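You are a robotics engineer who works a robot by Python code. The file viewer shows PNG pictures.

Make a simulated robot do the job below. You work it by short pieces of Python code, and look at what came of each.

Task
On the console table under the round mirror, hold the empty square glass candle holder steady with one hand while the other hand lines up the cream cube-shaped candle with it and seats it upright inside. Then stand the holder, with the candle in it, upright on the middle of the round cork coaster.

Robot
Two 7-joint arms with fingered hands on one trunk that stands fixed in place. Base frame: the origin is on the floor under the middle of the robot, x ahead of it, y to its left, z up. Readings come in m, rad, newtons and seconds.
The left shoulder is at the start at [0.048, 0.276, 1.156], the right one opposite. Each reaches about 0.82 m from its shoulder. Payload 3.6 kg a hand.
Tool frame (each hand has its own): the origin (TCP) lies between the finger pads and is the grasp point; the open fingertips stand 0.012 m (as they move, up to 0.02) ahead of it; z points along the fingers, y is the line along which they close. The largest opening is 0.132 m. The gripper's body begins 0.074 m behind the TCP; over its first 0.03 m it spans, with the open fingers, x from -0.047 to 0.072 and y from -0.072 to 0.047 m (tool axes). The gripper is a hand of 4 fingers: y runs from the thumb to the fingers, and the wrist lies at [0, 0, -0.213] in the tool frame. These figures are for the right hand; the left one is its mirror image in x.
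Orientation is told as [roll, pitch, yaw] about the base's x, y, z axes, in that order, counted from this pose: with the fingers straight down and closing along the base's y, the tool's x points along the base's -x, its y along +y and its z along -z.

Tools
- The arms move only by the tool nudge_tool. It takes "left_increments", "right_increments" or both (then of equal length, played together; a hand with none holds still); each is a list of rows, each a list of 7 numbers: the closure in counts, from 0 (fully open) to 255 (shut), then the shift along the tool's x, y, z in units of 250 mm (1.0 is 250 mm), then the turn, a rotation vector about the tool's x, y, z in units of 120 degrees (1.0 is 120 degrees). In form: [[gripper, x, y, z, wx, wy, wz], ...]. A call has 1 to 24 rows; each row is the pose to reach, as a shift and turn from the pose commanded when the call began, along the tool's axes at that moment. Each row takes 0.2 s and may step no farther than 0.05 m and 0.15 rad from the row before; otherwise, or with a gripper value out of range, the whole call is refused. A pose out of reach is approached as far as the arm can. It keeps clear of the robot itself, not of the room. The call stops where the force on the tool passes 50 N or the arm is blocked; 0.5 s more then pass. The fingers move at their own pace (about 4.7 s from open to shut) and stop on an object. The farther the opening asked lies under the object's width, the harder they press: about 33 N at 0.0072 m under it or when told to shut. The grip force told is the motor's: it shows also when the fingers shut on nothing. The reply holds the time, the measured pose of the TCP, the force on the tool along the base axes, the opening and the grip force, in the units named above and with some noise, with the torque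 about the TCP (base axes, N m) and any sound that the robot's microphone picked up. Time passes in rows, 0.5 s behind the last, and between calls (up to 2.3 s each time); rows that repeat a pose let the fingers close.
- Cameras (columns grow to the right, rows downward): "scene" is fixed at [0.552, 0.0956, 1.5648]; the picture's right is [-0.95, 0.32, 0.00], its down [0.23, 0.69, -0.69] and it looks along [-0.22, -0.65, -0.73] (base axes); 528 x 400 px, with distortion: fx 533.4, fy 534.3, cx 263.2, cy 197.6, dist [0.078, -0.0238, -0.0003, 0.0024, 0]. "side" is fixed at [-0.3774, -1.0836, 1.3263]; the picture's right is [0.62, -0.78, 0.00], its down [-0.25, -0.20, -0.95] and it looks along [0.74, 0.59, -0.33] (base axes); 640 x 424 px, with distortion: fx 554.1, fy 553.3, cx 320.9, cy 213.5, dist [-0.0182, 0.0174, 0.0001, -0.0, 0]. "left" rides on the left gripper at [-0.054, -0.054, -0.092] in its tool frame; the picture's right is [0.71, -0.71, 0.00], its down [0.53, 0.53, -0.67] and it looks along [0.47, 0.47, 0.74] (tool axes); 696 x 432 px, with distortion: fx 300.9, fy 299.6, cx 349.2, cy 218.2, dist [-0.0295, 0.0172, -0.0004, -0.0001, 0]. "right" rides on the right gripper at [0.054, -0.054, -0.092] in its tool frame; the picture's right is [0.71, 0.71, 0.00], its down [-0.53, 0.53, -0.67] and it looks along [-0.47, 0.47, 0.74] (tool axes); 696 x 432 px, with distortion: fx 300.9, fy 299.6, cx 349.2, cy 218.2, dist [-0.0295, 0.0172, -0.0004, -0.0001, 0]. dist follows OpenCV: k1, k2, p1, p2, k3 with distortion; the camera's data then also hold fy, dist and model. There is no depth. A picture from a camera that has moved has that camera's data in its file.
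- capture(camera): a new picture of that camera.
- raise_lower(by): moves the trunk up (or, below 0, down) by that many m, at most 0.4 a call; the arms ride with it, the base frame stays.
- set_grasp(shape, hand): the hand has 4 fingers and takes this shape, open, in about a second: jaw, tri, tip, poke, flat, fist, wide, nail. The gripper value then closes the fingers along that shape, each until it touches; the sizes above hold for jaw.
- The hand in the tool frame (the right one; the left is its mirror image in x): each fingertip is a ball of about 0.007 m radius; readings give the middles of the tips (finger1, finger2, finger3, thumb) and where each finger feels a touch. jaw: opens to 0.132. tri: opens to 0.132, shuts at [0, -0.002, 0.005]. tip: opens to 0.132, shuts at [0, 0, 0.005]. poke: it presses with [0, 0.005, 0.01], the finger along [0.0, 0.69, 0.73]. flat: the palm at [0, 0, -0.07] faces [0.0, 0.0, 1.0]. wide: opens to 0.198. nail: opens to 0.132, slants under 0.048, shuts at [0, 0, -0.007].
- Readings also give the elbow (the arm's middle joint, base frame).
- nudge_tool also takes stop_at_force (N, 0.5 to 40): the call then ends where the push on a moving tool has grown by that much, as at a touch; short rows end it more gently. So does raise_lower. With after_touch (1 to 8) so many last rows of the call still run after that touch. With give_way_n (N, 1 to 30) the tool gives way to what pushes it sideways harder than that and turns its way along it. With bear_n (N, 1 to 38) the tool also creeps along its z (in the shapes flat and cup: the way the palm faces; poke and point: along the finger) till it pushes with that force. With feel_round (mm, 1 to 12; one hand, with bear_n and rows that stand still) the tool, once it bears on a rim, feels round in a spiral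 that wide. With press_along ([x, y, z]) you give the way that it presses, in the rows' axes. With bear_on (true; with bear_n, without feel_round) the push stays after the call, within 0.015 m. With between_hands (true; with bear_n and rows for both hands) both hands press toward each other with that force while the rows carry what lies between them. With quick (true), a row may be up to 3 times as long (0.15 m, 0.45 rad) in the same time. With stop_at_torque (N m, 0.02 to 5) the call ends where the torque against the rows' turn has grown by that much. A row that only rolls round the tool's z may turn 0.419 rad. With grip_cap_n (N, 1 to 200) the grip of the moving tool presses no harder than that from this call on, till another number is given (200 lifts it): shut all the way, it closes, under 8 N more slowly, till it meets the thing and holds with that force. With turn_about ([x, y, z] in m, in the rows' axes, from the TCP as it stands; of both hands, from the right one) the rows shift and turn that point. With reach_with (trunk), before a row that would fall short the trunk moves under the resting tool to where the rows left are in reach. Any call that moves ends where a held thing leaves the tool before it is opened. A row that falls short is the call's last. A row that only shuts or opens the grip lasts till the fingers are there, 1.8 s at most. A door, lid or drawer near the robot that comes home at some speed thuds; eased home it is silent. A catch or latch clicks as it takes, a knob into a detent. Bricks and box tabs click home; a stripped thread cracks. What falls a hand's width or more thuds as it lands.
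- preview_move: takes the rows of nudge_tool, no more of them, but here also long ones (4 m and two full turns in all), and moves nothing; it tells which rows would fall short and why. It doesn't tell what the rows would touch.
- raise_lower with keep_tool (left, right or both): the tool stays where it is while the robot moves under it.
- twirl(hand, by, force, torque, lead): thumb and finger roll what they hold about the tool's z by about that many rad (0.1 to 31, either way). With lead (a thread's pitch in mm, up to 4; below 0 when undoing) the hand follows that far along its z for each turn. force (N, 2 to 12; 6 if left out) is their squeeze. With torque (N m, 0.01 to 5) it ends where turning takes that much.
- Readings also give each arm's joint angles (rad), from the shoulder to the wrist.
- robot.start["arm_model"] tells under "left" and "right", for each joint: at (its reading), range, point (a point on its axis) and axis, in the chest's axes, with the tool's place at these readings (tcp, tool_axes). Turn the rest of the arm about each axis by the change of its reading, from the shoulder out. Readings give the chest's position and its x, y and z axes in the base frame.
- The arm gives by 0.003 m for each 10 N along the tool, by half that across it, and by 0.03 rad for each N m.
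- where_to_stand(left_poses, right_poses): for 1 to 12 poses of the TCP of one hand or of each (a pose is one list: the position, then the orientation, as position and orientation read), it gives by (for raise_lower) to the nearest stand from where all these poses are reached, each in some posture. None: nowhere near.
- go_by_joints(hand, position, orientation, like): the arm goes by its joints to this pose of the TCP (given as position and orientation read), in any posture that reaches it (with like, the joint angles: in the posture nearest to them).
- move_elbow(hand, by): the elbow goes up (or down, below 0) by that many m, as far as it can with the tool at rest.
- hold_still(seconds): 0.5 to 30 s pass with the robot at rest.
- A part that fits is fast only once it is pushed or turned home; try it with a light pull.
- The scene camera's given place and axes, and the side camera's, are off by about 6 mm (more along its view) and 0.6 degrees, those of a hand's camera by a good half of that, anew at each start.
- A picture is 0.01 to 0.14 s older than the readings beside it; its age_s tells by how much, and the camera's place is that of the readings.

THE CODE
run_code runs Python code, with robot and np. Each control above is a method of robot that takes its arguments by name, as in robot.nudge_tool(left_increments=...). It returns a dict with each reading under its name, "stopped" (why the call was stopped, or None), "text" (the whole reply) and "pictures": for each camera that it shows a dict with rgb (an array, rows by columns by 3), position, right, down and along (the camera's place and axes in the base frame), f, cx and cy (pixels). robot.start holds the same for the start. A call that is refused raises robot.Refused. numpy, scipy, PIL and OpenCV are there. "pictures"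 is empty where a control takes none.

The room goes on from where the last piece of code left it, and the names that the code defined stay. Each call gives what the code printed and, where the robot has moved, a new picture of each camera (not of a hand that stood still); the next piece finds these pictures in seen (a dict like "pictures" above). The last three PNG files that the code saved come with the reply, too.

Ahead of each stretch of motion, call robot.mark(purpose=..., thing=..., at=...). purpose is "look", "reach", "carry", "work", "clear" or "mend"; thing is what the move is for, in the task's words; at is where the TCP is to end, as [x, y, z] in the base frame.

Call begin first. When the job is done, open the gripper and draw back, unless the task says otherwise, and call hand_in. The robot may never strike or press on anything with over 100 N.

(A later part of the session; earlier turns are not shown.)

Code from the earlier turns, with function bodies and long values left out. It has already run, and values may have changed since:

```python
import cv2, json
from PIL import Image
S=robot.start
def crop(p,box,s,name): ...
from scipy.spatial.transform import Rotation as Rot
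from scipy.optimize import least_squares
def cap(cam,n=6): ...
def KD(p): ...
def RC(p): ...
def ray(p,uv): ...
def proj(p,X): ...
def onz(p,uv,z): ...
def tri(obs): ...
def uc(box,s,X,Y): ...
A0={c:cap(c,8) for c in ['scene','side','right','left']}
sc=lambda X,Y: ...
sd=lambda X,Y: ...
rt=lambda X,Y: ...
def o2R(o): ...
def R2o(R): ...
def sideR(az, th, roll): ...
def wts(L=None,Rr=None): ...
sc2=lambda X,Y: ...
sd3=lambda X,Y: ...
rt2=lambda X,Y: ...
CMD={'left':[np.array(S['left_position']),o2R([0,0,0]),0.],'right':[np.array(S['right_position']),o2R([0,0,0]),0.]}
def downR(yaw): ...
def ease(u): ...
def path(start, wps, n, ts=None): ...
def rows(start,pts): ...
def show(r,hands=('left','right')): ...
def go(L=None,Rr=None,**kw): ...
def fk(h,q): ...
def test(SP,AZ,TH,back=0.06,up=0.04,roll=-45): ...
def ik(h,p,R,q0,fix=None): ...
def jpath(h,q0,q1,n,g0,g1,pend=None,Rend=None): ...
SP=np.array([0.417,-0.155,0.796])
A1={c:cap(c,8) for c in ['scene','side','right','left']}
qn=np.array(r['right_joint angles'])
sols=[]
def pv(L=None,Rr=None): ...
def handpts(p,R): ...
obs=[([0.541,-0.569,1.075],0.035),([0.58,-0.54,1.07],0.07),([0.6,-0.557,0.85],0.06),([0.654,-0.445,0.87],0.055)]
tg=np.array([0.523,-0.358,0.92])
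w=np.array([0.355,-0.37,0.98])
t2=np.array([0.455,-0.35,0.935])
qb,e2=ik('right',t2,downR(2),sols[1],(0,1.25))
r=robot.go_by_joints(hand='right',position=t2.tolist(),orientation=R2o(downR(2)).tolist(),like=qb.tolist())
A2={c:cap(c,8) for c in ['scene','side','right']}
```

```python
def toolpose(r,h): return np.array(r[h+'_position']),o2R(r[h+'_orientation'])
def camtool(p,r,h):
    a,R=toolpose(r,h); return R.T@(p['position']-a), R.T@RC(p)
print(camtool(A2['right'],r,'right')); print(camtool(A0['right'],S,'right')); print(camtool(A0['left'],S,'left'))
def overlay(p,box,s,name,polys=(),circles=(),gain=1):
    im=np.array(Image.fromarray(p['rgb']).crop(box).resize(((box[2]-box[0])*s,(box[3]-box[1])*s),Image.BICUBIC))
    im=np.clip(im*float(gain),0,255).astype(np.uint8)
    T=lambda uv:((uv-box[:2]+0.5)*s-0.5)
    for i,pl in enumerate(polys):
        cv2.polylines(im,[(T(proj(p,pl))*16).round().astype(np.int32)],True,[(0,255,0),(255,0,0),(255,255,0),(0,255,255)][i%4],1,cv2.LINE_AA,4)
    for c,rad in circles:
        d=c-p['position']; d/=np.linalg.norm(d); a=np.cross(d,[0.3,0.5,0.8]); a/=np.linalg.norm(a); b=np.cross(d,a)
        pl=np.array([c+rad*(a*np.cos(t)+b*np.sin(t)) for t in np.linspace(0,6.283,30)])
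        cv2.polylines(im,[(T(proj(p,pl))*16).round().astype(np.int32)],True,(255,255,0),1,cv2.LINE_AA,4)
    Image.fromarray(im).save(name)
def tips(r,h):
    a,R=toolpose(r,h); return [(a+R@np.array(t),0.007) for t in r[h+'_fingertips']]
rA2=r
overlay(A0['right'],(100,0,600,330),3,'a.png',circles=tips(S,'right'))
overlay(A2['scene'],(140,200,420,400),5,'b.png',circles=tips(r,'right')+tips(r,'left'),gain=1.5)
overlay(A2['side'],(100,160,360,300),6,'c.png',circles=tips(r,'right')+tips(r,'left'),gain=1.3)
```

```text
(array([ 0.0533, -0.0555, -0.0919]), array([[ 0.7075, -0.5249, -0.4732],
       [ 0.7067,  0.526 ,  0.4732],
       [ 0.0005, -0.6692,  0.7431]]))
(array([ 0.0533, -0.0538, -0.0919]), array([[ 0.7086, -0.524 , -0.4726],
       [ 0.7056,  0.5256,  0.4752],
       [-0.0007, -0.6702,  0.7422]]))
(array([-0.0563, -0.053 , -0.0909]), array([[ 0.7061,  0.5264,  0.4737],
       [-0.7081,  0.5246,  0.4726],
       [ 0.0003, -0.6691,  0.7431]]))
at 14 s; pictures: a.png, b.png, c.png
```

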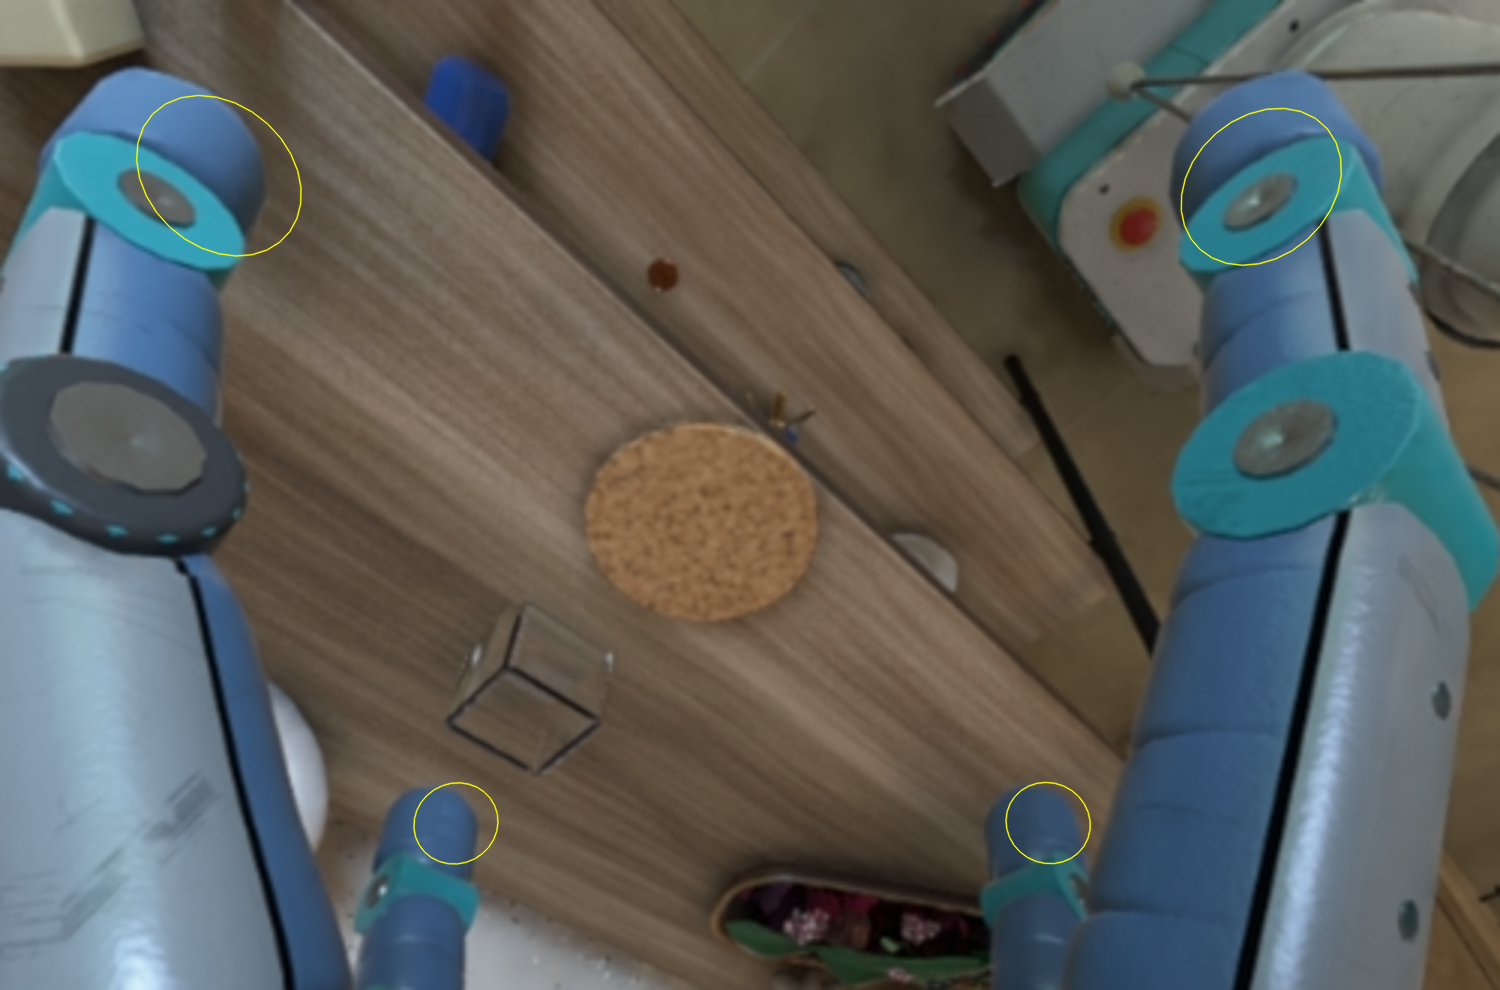

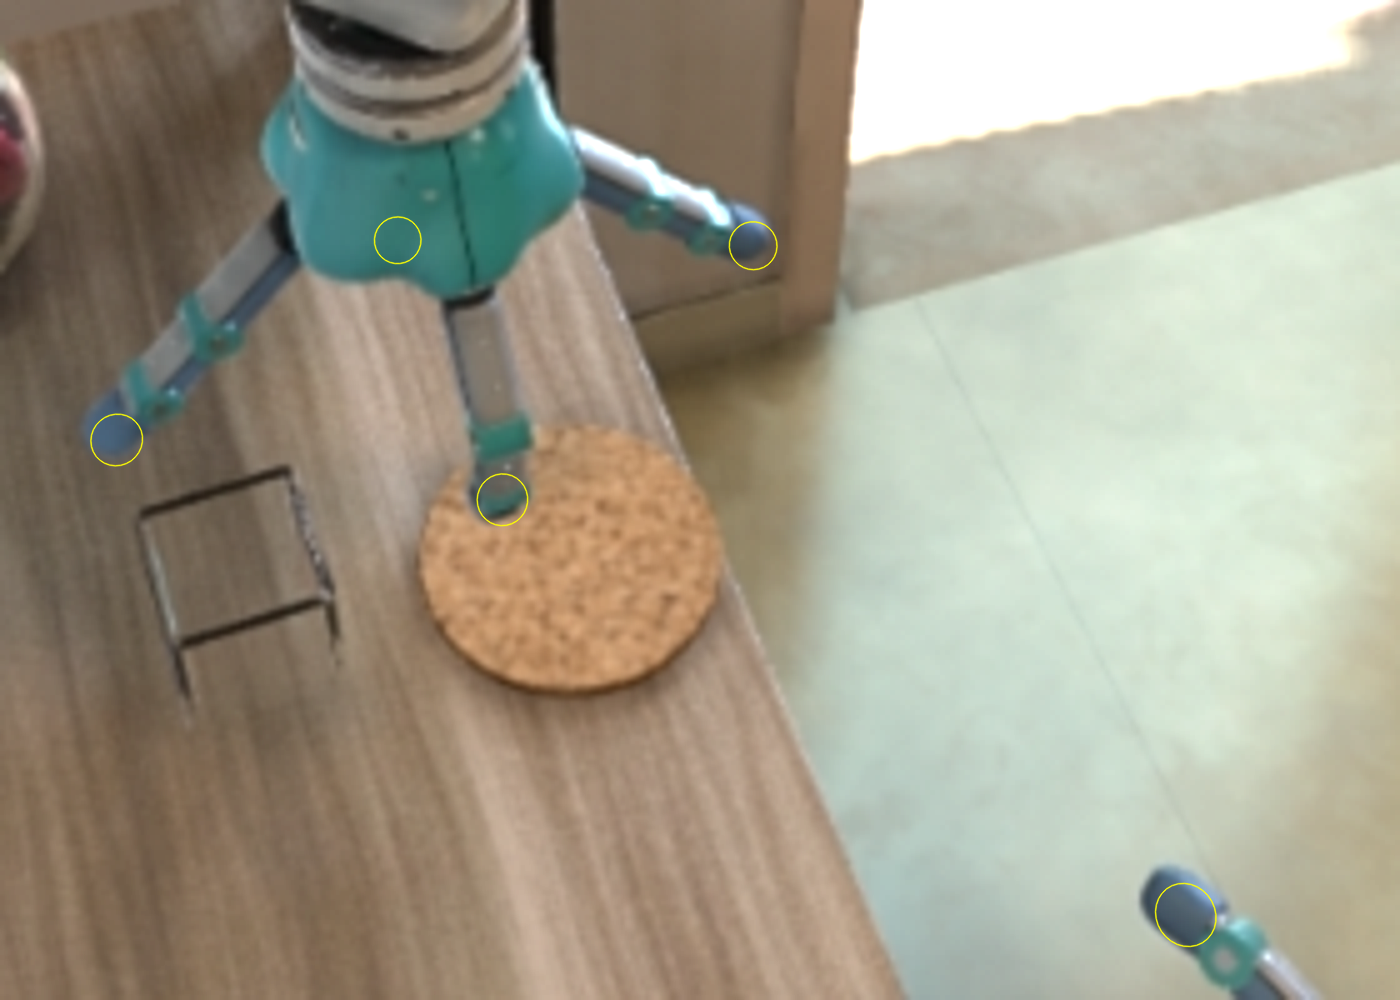

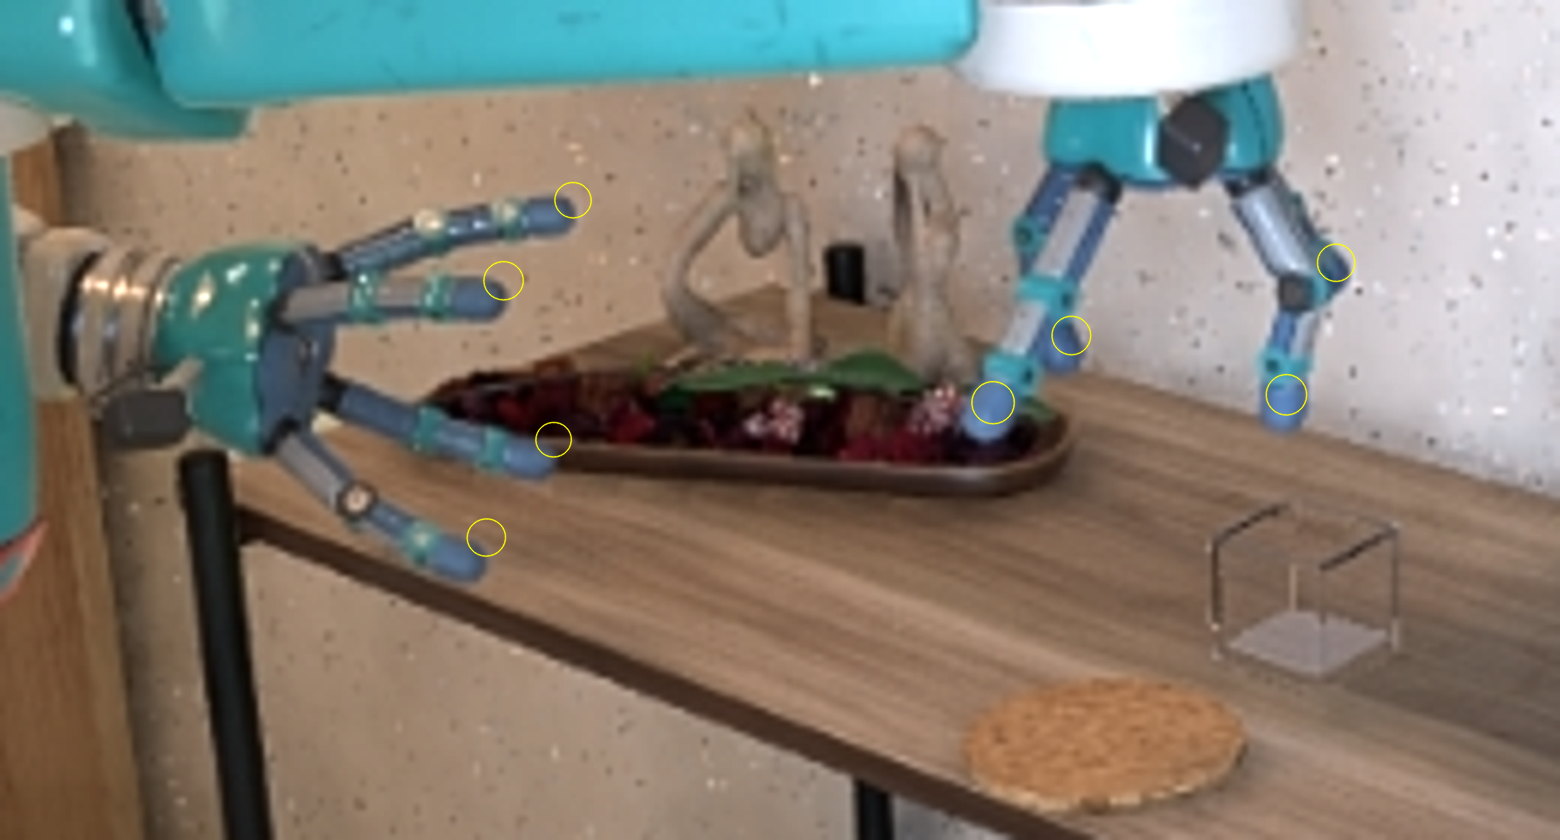

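```python
CAMS=['scene','side','right','left']
CAL={c:np.zeros(6) for c in CAMS}
def corr(p,c,cal=None):
    d=CAL[c] if cal is None else cal
    q=dict(p); R=RC(p); q['position']=p['position']+R@d[:3]; R=R@Rot.from_rotvec(d[3:]).as_matrix()
    q['right'],q['down'],q['along']=R.T; return q
def sq(c,yaw,w,z):
    a=np.radians(yaw); M=np.array([[np.cos(a),-np.sin(a)],[np.sin(a),np.cos(a)]])
    return np.array([[*(np.array(c[:2])+M@np.array(s)*w/2),z] for s in [(-1,-1),(1,-1),(1,1),(-1,1)]])
def toolcam(h):
    q=dict(A0[h]); sg=1 if h=='right' else -1
    q['position']=np.array([0.0538*sg,-0.0538,-0.0918]); q['right']=np.array([0.7071,0.7071*sg,0]); q['down']=np.array([-0.5255*sg,0.5255,-0.6691]); q['along']=np.array([-0.4731*sg,0.4731,0.7431]); return q
# coaster outline points
def coaster_edge(p,seed):
    hsv=cv2.cvtColor(cv2.GaussianBlur(p['rgb'],(0,0),1.0),cv2.COLOR_RGB2LAB).astype(float)
    f=hsv[...,1]+hsv[...,2]-256; v=np.median(f[seed[1]-4:seed[1]+5,seed[0]-8:seed[0]+9])
    return f,v
EDG={}
for nm,p,seed in [('sc',A0['scene'],(254,311)),('r0',A0['right'],(334,174)),('r1',A1['right'],(422,40)),('r2',A2['right'],(388,50))]:
    f,v=coaster_edge(p,seed); m=(f>v*0.72).astype(np.uint8); m=cv2.morphologyEx(m,cv2.MORPH_OPEN,np.ones((5,5)))
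    n,lab=cv2.connectedComponents(m); m=(lab==lab[seed[1],seed[0]]).astype(np.uint8)
    c=max(cv2.findContours(m,cv2.RETR_EXTERNAL,cv2.CHAIN_APPROX_NONE)[0],key=len)[:,0].astype(float); c=c[c[:,1]>2]
    EDG[nm]=c[::max(1,len(c)//24)]; print(nm,v,len(c),c.min(0),c.max(0))
VIEW={'sc':('scene',A0['scene']),'sd':('side',A0['side']),'r0':('right',A0['right']),'r1':('right',A1['right']),'r2':('right',A2['right']),'rt':('right',toolcam('right'))}
HO={'sc':[uc((140,160),5,*u) for u in [(288,668),(140,716),(176,846),(331,798)]],
    'sd':[uc((240,220),5,*u) for u in [(402,174),(465,140),(375,119),(311,151)]],
    'r0':[uc((220,120),6,*u) for u in [(295,612),(177,725),(352,825),(476,725)]],
    'r1':[uc((200,80),4,*u) for u in [(452,97),(297,261),(474,402),(629,262)]],
    'r2':[uc((200,80),4,*u) for u in [(235,204),(72,378),(295,527),(462,382)]]}
CO={'sc':[uc((140,160),5,*u) for u in [(364,80),(309,146),(401,179),(453,111)]],'sd':[uc((240,220),5,*u) for u in [(818,466),(793,417),(683,422),(704,472)]]}
tr_=[t[0] for t in tips(rA2,'right')]; tl_=[t[0] for t in tips(rA2,'left')]
KN=[('sc',tr_[2],uc((140,200),5,112,431)),('sc',tr_[0],uc((140,200),5,748,233)),('sc',tl_[0],uc((140,200),5,1172,898))]
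KN+=[('sd',X,uc((100,160),6,*u)) for X,u in [(tr_[3],(1283,410)),(tr_[0],(988,421)),(tr_[1],(1060,353)),(tl_[1],(555,215)),(tl_[0],(486,297)),(tl_[2],(535,460)),(tl_[3],(465,560))]]
KN+=[('rt',np.array([-0.0728,0,0.005]),uc((100,0),3,431,829)),('rt',np.array([0,0.0728,0.005]),uc((100,0),3,1032,829))]
def resid(x):
    cal={'scene':x[0:6],'side':x[6:12],'right':x[12:18]}; H=x[18:23]; C=x[23:28]; K=x[28:32]; hb=x[32:35]; pe={'r0':x[35:41],'r1':x[41:47],'r2':x[47:53]}
    V={k:corr(p,c,cal[c]+pe.get(k,0)) for k,(c,p) in VIEW.items()}
    e=[x[0:6]/[.004,.004,.008,.007,.007,.007],x[6:12]/[.004,.004,.008,.007,.007,.007],x[12:18]/[.002,.002,.004,.004,.004,.004],x[35:53]/np.tile([.0005]*3+[.001]*3,3)]
    for k,u in HO.items(): e.append((proj(V[k],sq(H[:2],H[2],H[3],H[4]))-u).ravel()/0.5)
    for k,u in CO.items(): e.append((proj(V[k],sq(C[:2],C[2],C[3],C[4]))-u).ravel()/0.5)
    for k,X,u in KN: e.append((proj(V[k],X)[0]-u)/0.8)
    for k,c in EDG.items(): e.append(np.array([np.linalg.norm(onz(V[k],u,K[2])[:2]-K[:2])-K[3] for u in c])/0.0015)
    w,rr,z=hb
    e.append((proj(V['rt'],np.array([[w,-rr,z],[rr,-w,z],[-rr,-w,z],[w,rr,z]]))-[uc((100,0),3,*u) for u in [(156,197),(1259,201),(375,890),(1080,892)]]).ravel()/0.8)
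    return np.concatenate(e)
x0=np.r_[np.zeros(18),0.523,-0.358,2,0.049,0.848,0.4056,-0.62,45,0.041,0.833,0.416,-0.353,0.8,0.047,0.008,0.07,-0.012,np.zeros(18)]
s=least_squares(resid,x0,x_scale='jac'); x=s.x
print(s.cost,len(s.fun)); print(x[:18].reshape(3,6)); print('holder',x[18:23],'candle',x[23:28],'coaster',x[28:32],x[32:35])
print(np.sqrt(np.diag(np.linalg.inv(s.jac.T@s.jac)))[12:32])
CAL.update(scene=x[0:6],side=x[6:12],right=x[12:18]); HOLD=x[18:23].copy(); CAND=x[23:28].copy(); COAST=x[28:32].copy()
def boxp(c,yaw,w,z0,z1):
    a,b=sq(c,yaw,w,z0),sq(c,yaw,w,z1); return [b,a]
overlay(corr(A0['side'],'side'),(250,230,420,340),8,'b.png',boxp(HOLD[:2],HOLD[2],HOLD[3]+0.003,HOLD[4]-0.05,HOLD[4])+boxp(CAND[:2],CAND[2],CAND[3],CAND[4]-0.036,CAND[4]))
overlay(corr(A2['right'],'right'),(190,80,340,230),8,'a.png',boxp(HOLD[:2],HOLD[2],HOLD[3]+0.003,HOLD[4]-0.05,HOLD[4])+[sq(HOLD[:2],HOLD[2],HOLD[3]-0.003,HOLD[4])],gain=1.6)
```

```text
sc 28.0 161 [224. 285.] [283. 338.]
r0 33.0 204 [295. 141.] [372. 207.]
r1 33.0 251 [357.   3.] [489. 101.]
r2 33.0 317 [312.   3.] [464. 122.]
49.14633063248629 228
[[ 0.0014 -0.0001 -0.0068 -0.0022  0.0005  0.0023]
 [-0.0036  0.0001  0.0134  0.0043  0.0051  0.0059]
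 [ 0.0031  0.0004  0.0032  0.0016  0.0012 -0.0008]]
holder [ 0.524  -0.3557  1.0266  0.0475  0.849 ] candle [ 0.4068 -0.6161 44.0382  0.0404  0.8364] coaster [ 0.4174 -0.3485  0.8036  0.0494] [ 0.0067  0.0688 -0.0125]
[0.0003 0.0005 0.0007 0.0024 0.0021 0.0018 0.0006 0.0005 0.2264 0.0002
 0.0008 0.0011 0.0012 0.8102 0.0006 0.0012 0.0006 0.0006 0.0009 0.0002]
at 14 s; pictures: b.png, a.png
```

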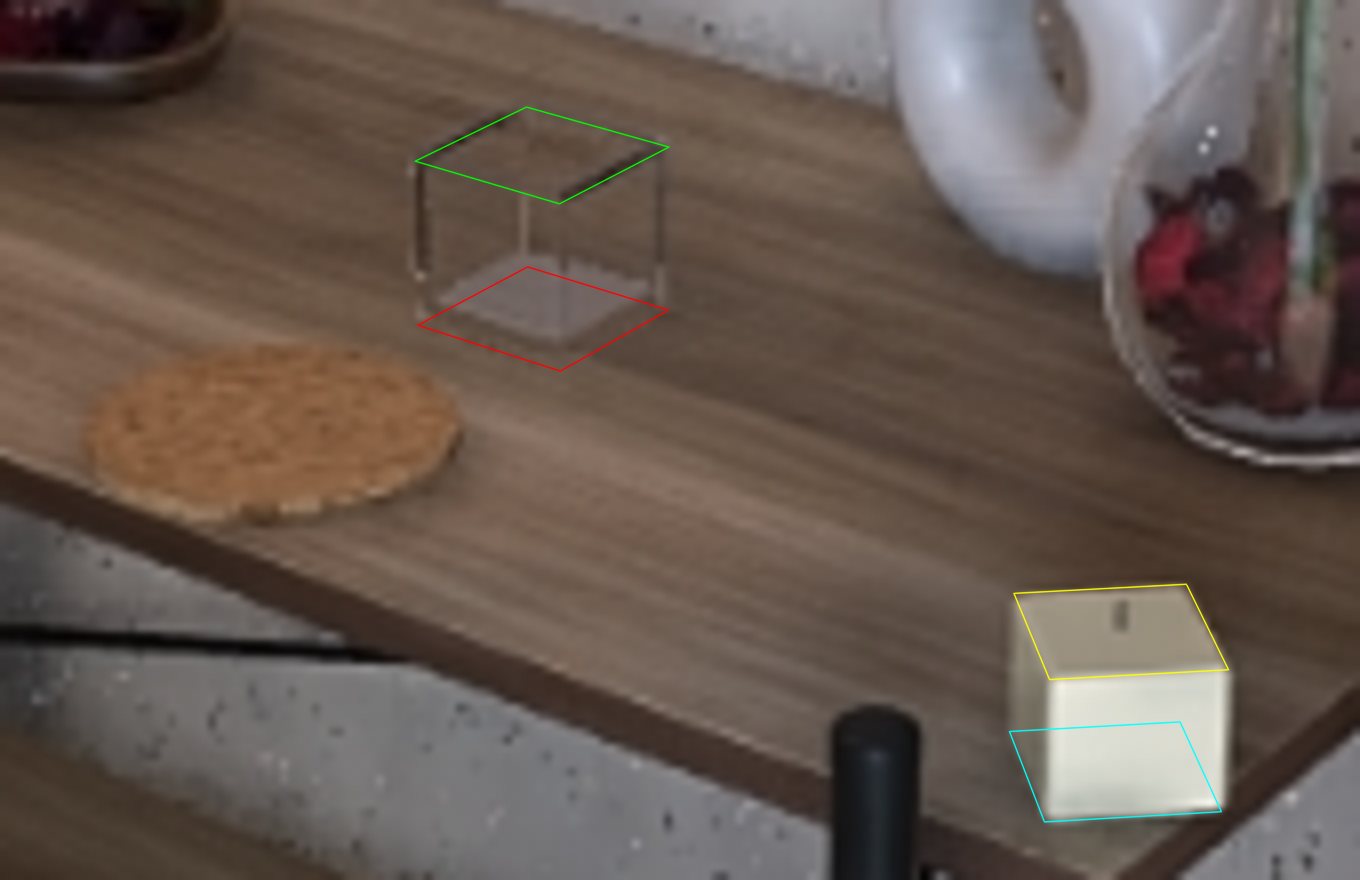

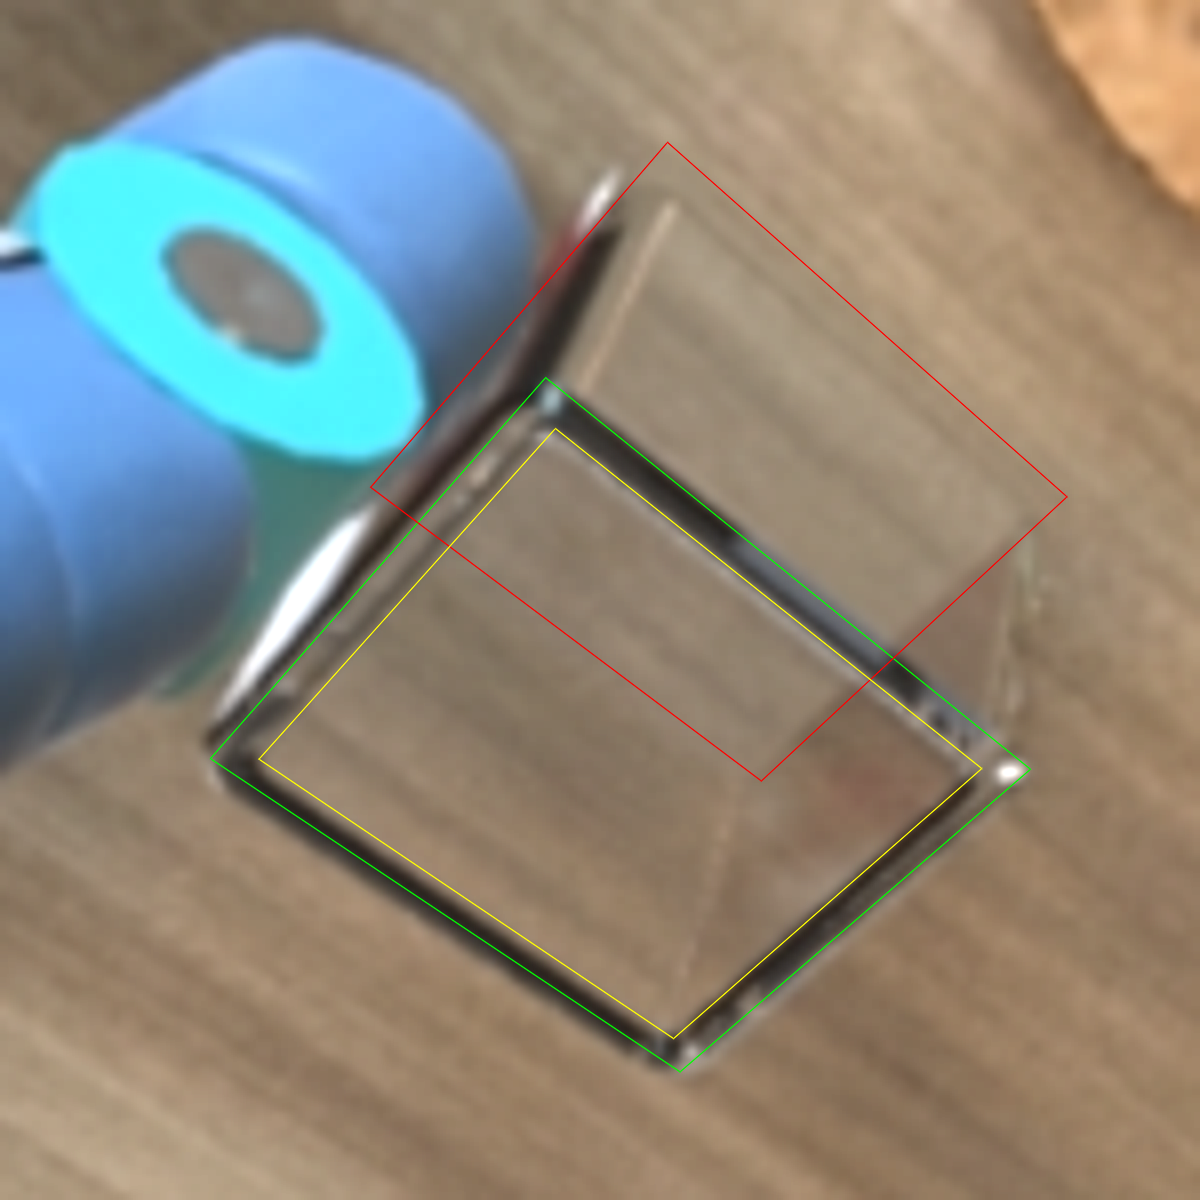

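```python
G1=np.array([0.524,-0.3557,0.842])
pr=path(CMD['right'],[(G1+[-0.004,0,0.04],downR(1),110),(G1,downR(1),128)],10)
t=pv(Rr=pr+path(pr[-1],[(G1+[-0.01,0.01,0.035],downR(5),128),(SP+[0,0,0.08],downR(37),128),(SP+[0,0,0.046],downR(37),128)],14)); print(t)
assert t[0].startswith('every')
robot.mark(purpose='reach',thing='square glass candle holder',at=G1.tolist())
r=go(Rr=pr)
A3={c:cap(c,8) for c in ['right']}; rA3=r
def hpolys(H,h=0.049): return boxp(H[:2],H[2],0.0515,H[4]-h,H[4])+[sq(H[:2],H[2],0.044,H[4])]
overlay(corr(A3['right'],'right'),(230,50,470,260),5,'a.png',hpolys(HOLD),tips(r,'right'),gain=1.5)
```

```text
['every row is in reach']
right err [-0.0003  0.001  -0.0005] [ 0.0001 -0.003   0.0035]
stopped: None t 16.5
time: 16.5
right_position: [0.5237, -0.3547, 0.8415]
right_orientation: [0.0, -0.003, 0.021]
right_contact_force: [1.2, 0.6, 0.5]
right_torque: [-0.02, -0.03, 0.02]
right_opening: 0.0655
right_finger_force: 0.0
right_shape: tip
right_fingertips: [[0.0919, 0.0004, -0.0061], [0.0004, 0.0389, 0.0049], [-0.0922, 0.0, -0.0054], [0.0007, -0.0394, 0.0056]]
right_touch: [-, -, -, [0.0056, -0.0458, -0.0109]]
right_joint angles: [1.141, 1.059, -1.189, 1.438, 1.482, -1.4, -0.988]
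right_elbow: [0.2707, -0.4972, 1.1066]
right joints allow a turn about the tool's z of: [4.014, -1.92]
trunk travel left (down, up): [-0.411, 0.265]
chest position: [0.0079, -0.0007, 1.1334]
chest axes: [[0.9994, 0.0, -0.0344], [0.0, 1.0, 0.0], [0.0344, 0.0, 0.9994]]
at 17 s; pictures: scene, right, side, a.png
```

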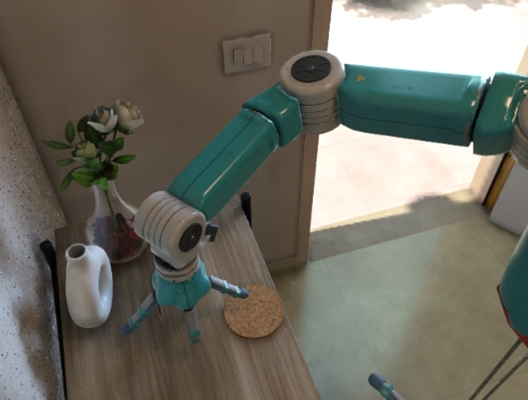

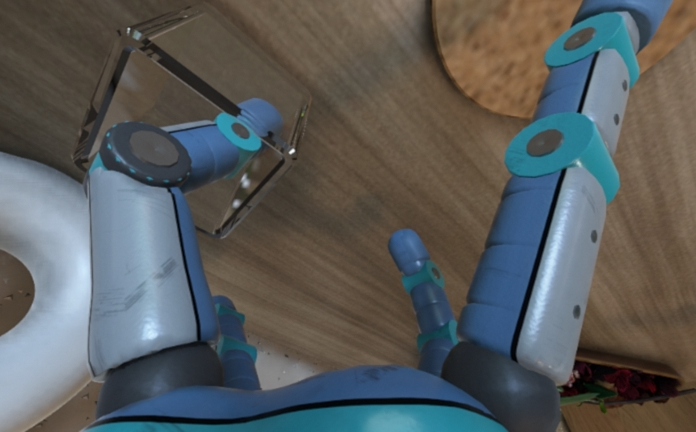

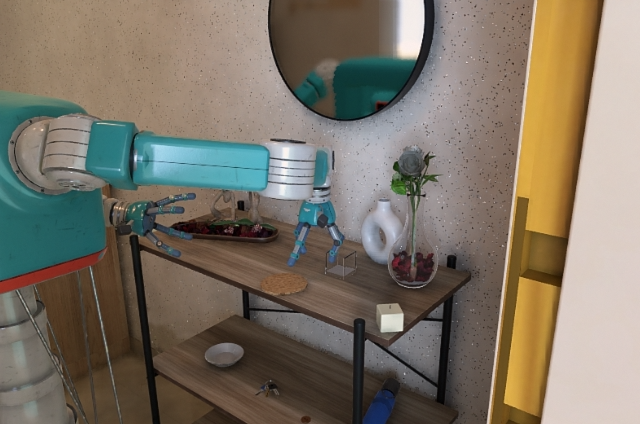

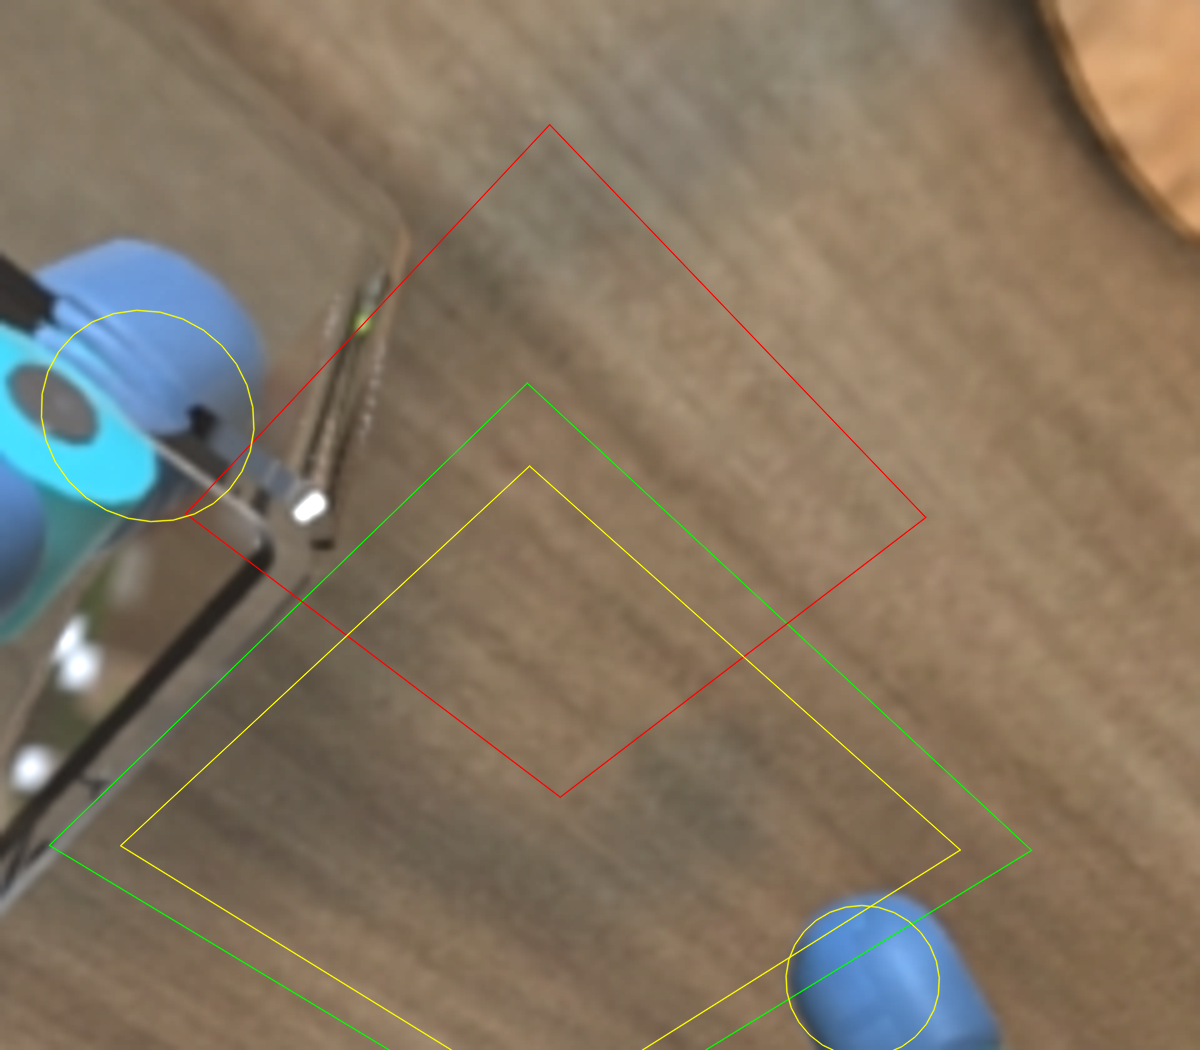

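```python
A3.update({c:cap(c,8) for c in ['side','scene']})
overlay(A3['right'],(50,0,330,260),5,'a.png',gain=1.5)
overlay(A3['side'],(270,200,420,300),9,'b.png',gain=1.4)
overlay(A3['scene'],(100,240,260,360),8,'c.png',gain=1.7)
```

```text
at 17 s; pictures: a.png, b.png, c.png
```

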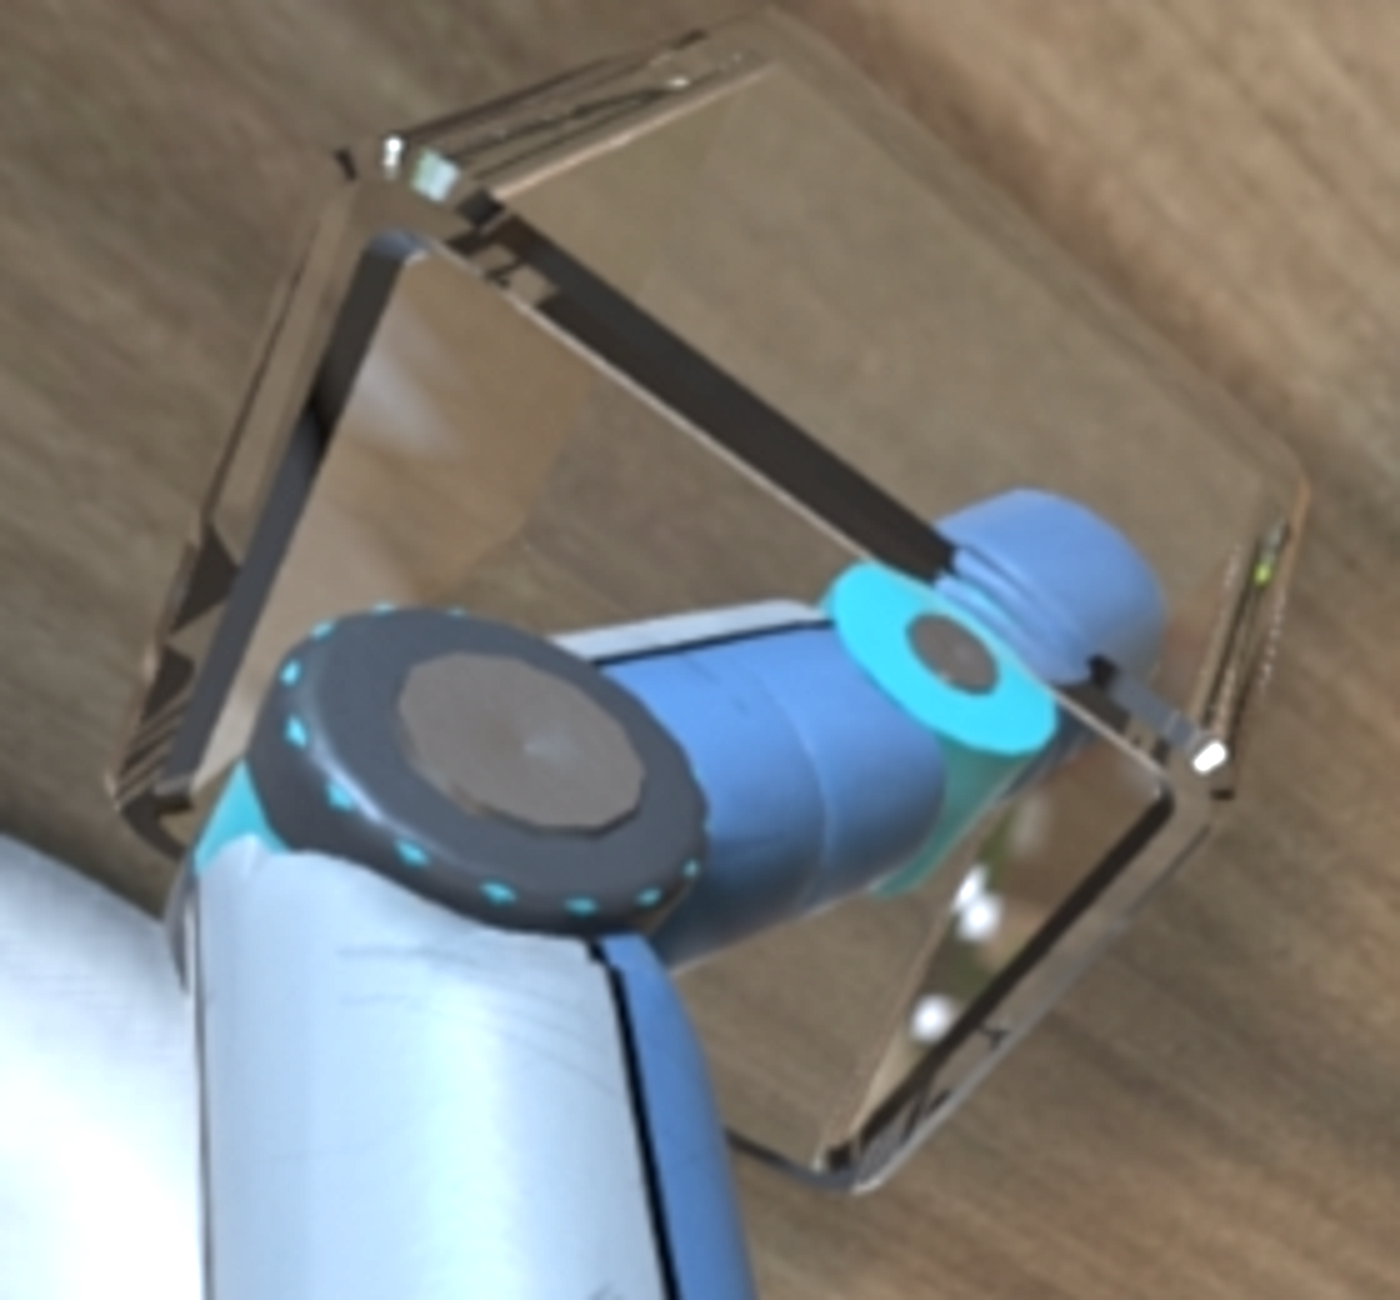

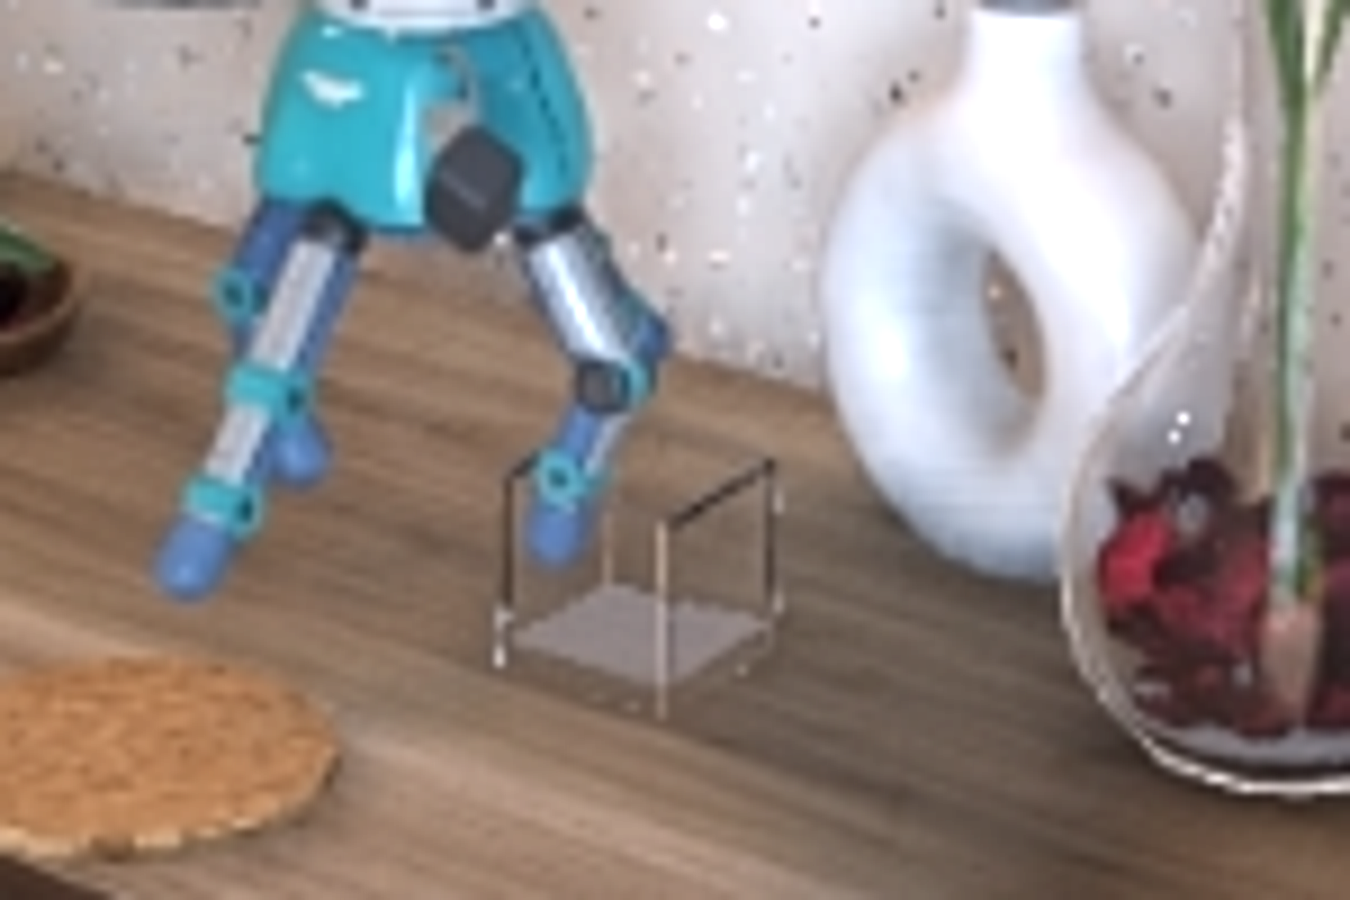

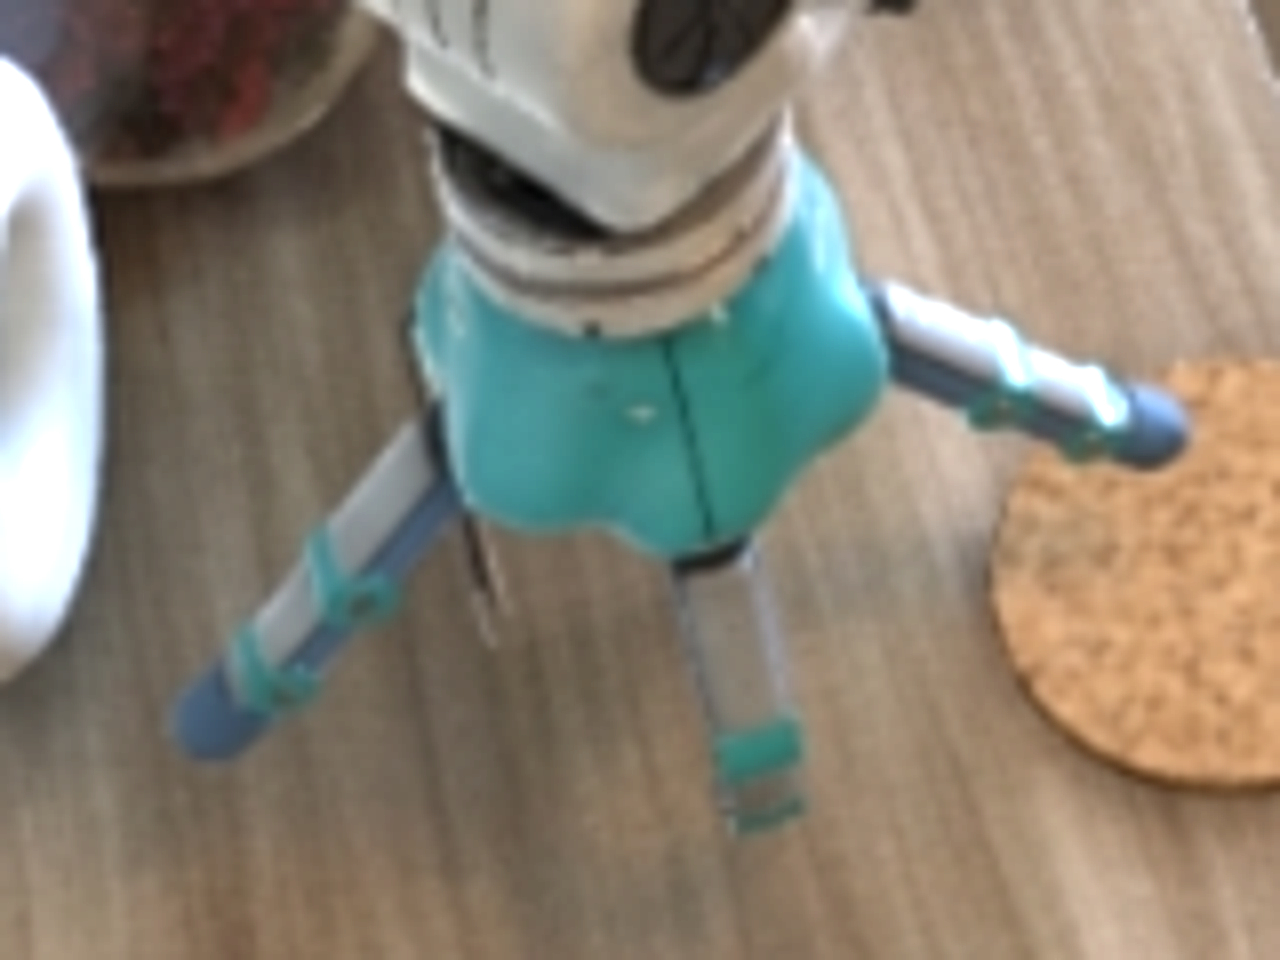

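```python
pr3=corr(A3['right'],'right'); ps3=corr(A3['side'],'side')
o3=[uc((50,0),5,*u) for u in [(385,200),(145,800),(850,1178),(1198,795)]]
s3=[uc((270,200),9,*u) for u in [(665,527),(772,464),(608,428),(508,482)]]
f=lambda H:np.r_[(proj(pr3,sq(H[:2],H[2],H[3],H[4]))-o3).ravel()/1.5,(proj(ps3,sq(H[:2],H[2],H[3],H[4]))-s3).ravel()/0.7]
s=least_squares(f,[0.54,-0.41,0,0.0475,0.849],x_scale='jac'); print(s.x,s.fun); H2=s.x
overlay(pr3,(50,0,330,260),4,'a.png',hpolys(H2),tips(rA3,'right'),gain=1.5)
psc=corr(A0['scene'],'scene'); psd=corr(A0['side'],'side')
print('white vase',tri([(psc,uc((0,0),2,152,502)),(psd,uc((120,120),3,792,241))]))
print([onz(psc,uc((0,0),2,*u),0.86) for u in [(225,570),(215,625),(190,650),(135,590)]])
print('glass vase',tri([(psc,uc((0,0),2,235,465)),(psd,uc((120,120),3,880,430))]))
print('rose',tri([(psc,uc((0,0),2,256,232)),(psd,uc((120,120),3,875,120))]))
print('rose2',tri([(psc,uc((0,0),2,208,238)),(psd,uc((120,120),3,875,120))]))
print('leaf',tri([(psc,uc((0,0),2,225,292)),(psd,uc((120,120),3,835,200))]))
```

```text
[ 0.5418 -0.4073  2.8335  0.048   0.8486] [ 0.9893 -0.869   0.5538  1.8341 -1.7047 -0.1646 -0.104  -0.988   0.54
 -0.1737  0.5299 -0.2784  0.7899 -1.2469 -0.7289 -0.1371]
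white vase (array([ 0.6568, -0.4431,  0.9473]), [array([0.3, 0.3]), array([ 0.2, -0.2])])
[array([ 0.6241, -0.4325,  0.86  ]), array([ 0.6377, -0.3851,  0.86  ]), array([ 0.6578, -0.3698,  0.86  ]), array([ 0.6918, -0.4367,  0.86  ])]
glass vase (array([ 0.6026, -0.5546,  0.8409]), [array([0.2, 0.2]), array([ 0.2, -0.1])])
rose (array([ 0.5415, -0.5682,  1.0768]), [array([-1.9, -2.1]), array([-1.6,  1.5])])
rose2 (array([ 0.5713, -0.559 ,  1.0766]), [array([2.5, 2.7]), array([ 1.9, -1.9])])
leaf (array([ 0.5646, -0.5434,  1.0274]), [array([7. , 6.8]), array([ 5.4, -4.8])])
at 17 s; pictures: a.png
```

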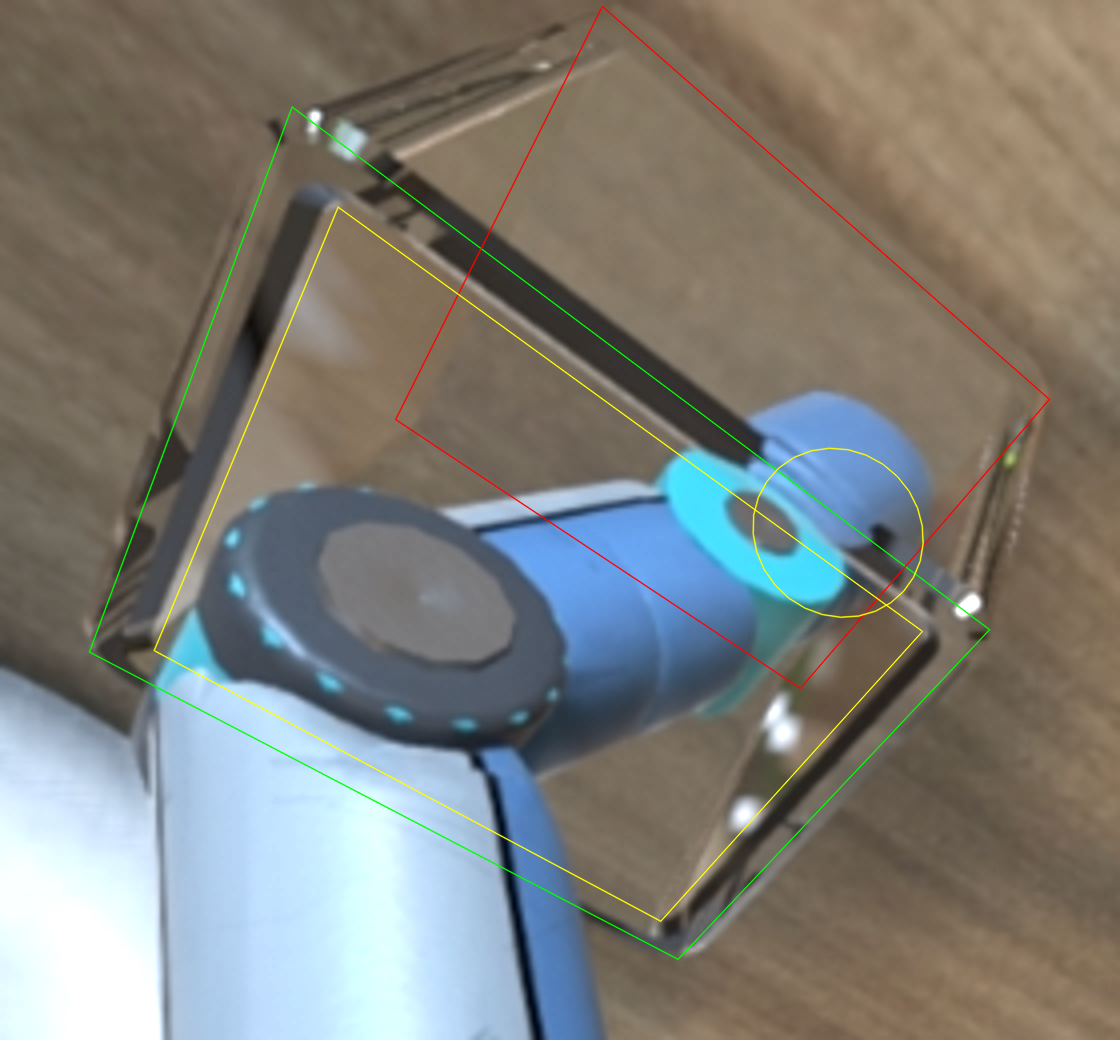

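```python
print('leaf',tri([(corr(A0['right'],'right'),np.array([28,330.])),(psd,uc((120,120),3,835,200))]))
G1=np.array([H2[0],H2[1],0.842]); Y1=2.6
up=np.array([0.528,-0.358,0.879])
pr=path(CMD['right'],[(np.array([0.527,-0.3567,0.853]),downR(1),128),(up,downR(1),128)],4)
p2=path((up,downR(1),0),[(G1+[0,0,0.035],downR(Y1),105)],9)
t=pv(Rr=pr+p2+[(G1,downR(Y1),128)]); print(t); assert t[0].startswith('every')
robot.mark(purpose='mend',thing='square glass candle holder',at=(G1+[0,0,0.035]).tolist())
r=go(Rr=pr)
assert 'right_touch' not in r
r=robot.set_grasp(shape='jaw',hand='right'); CMD['right'][2]=0
p2=[(a,b,105) for a,b,c in p2]
r=go(Rr=p2)
A4={c:cap(c,8) for c in ['right']}; rA4=r
overlay(corr(A4['right'],'right'),(230,30,470,260),5,'a.png',hpolys(H2),tips(r,'right'),gain=1.5)
```

```text
leaf (array([ 0.6   , -0.5113,  1.0049]), [array([ 1.1, -1.2]), array([ 0.1, -0.5])])
['every row is in reach']
right err [-0.0013  0.0015 -0.0002] [ 0.0021 -0.003   0.0015]
stopped: None t 17.7
time: 17.7
right_position: [0.5267, -0.3565, 0.8788]
right_orientation: [0.002, -0.003, 0.019]
right_contact_force: [0.4, 0.1, -0.1]
right_torque: [-0.02, 0.01, -0.03]
right_opening: 0.0662
right_finger_force: 0.0
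right_shape: tip
right_fingertips: [[0.0919, 0.0004, -0.0061], [0.0004, 0.0389, 0.0049], [-0.0922, 0.0, -0.0054], [0.0007, -0.0394, 0.0056]]
right_joint angles: [1.192, 1.084, -1.159, 1.445, 1.518, -1.47, -0.993]
right_elbow: [0.2717, -0.4956, 1.1239]
right joints allow a turn about the tool's z of: [4.014, -1.92]
trunk travel left (down, up): [-0.411, 0.265]
chest position: [0.0078, -0.0007, 1.1334]
chest axes: [[0.9994, 0.0, -0.0343], [0.0, 1.0, 0.0], [0.0343, 0.0, 0.9994]]
right err [-0.0001 -0.0001 -0.0008] [ 0.004   0.0012 -0.0014]
stopped: None t 20.9
time: 20.9
right_position: [0.5417, -0.4074, 0.8762]
right_orientation: [0.004, 0.001, 0.044]
right_contact_force: [0.1, 0.6, -0.2]
right_torque: [0.01, 0.01, 0.0]
right_opening: 0.0773
right_finger_force: 0.1
right_shape: jaw
right_fingertips: [[0.0452, 0.0001, 0.0048], [0.0, 0.0454, 0.0051], [-0.0447, 0.0, 0.0051], [0.0005, -0.0445, 0.0051]]
right_joint angles: [1.192, 1.107, -1.178, 1.293, 1.553, -1.45, -1.192]
right_elbow: [0.2694, -0.4977, 1.1273]
right joints allow a turn about the tool's z of: [4.189, -1.745]
trunk travel left (down, up): [-0.411, 0.265]
chest position: [0.0078, -0.0007, 1.1334]
chest axes: [[0.9994, 0.0, -0.0344], [0.0, 1.0, 0.0], [0.0344, 0.0, 0.9994]]
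at 21 s; pictures: scene, right, side, a.png
```

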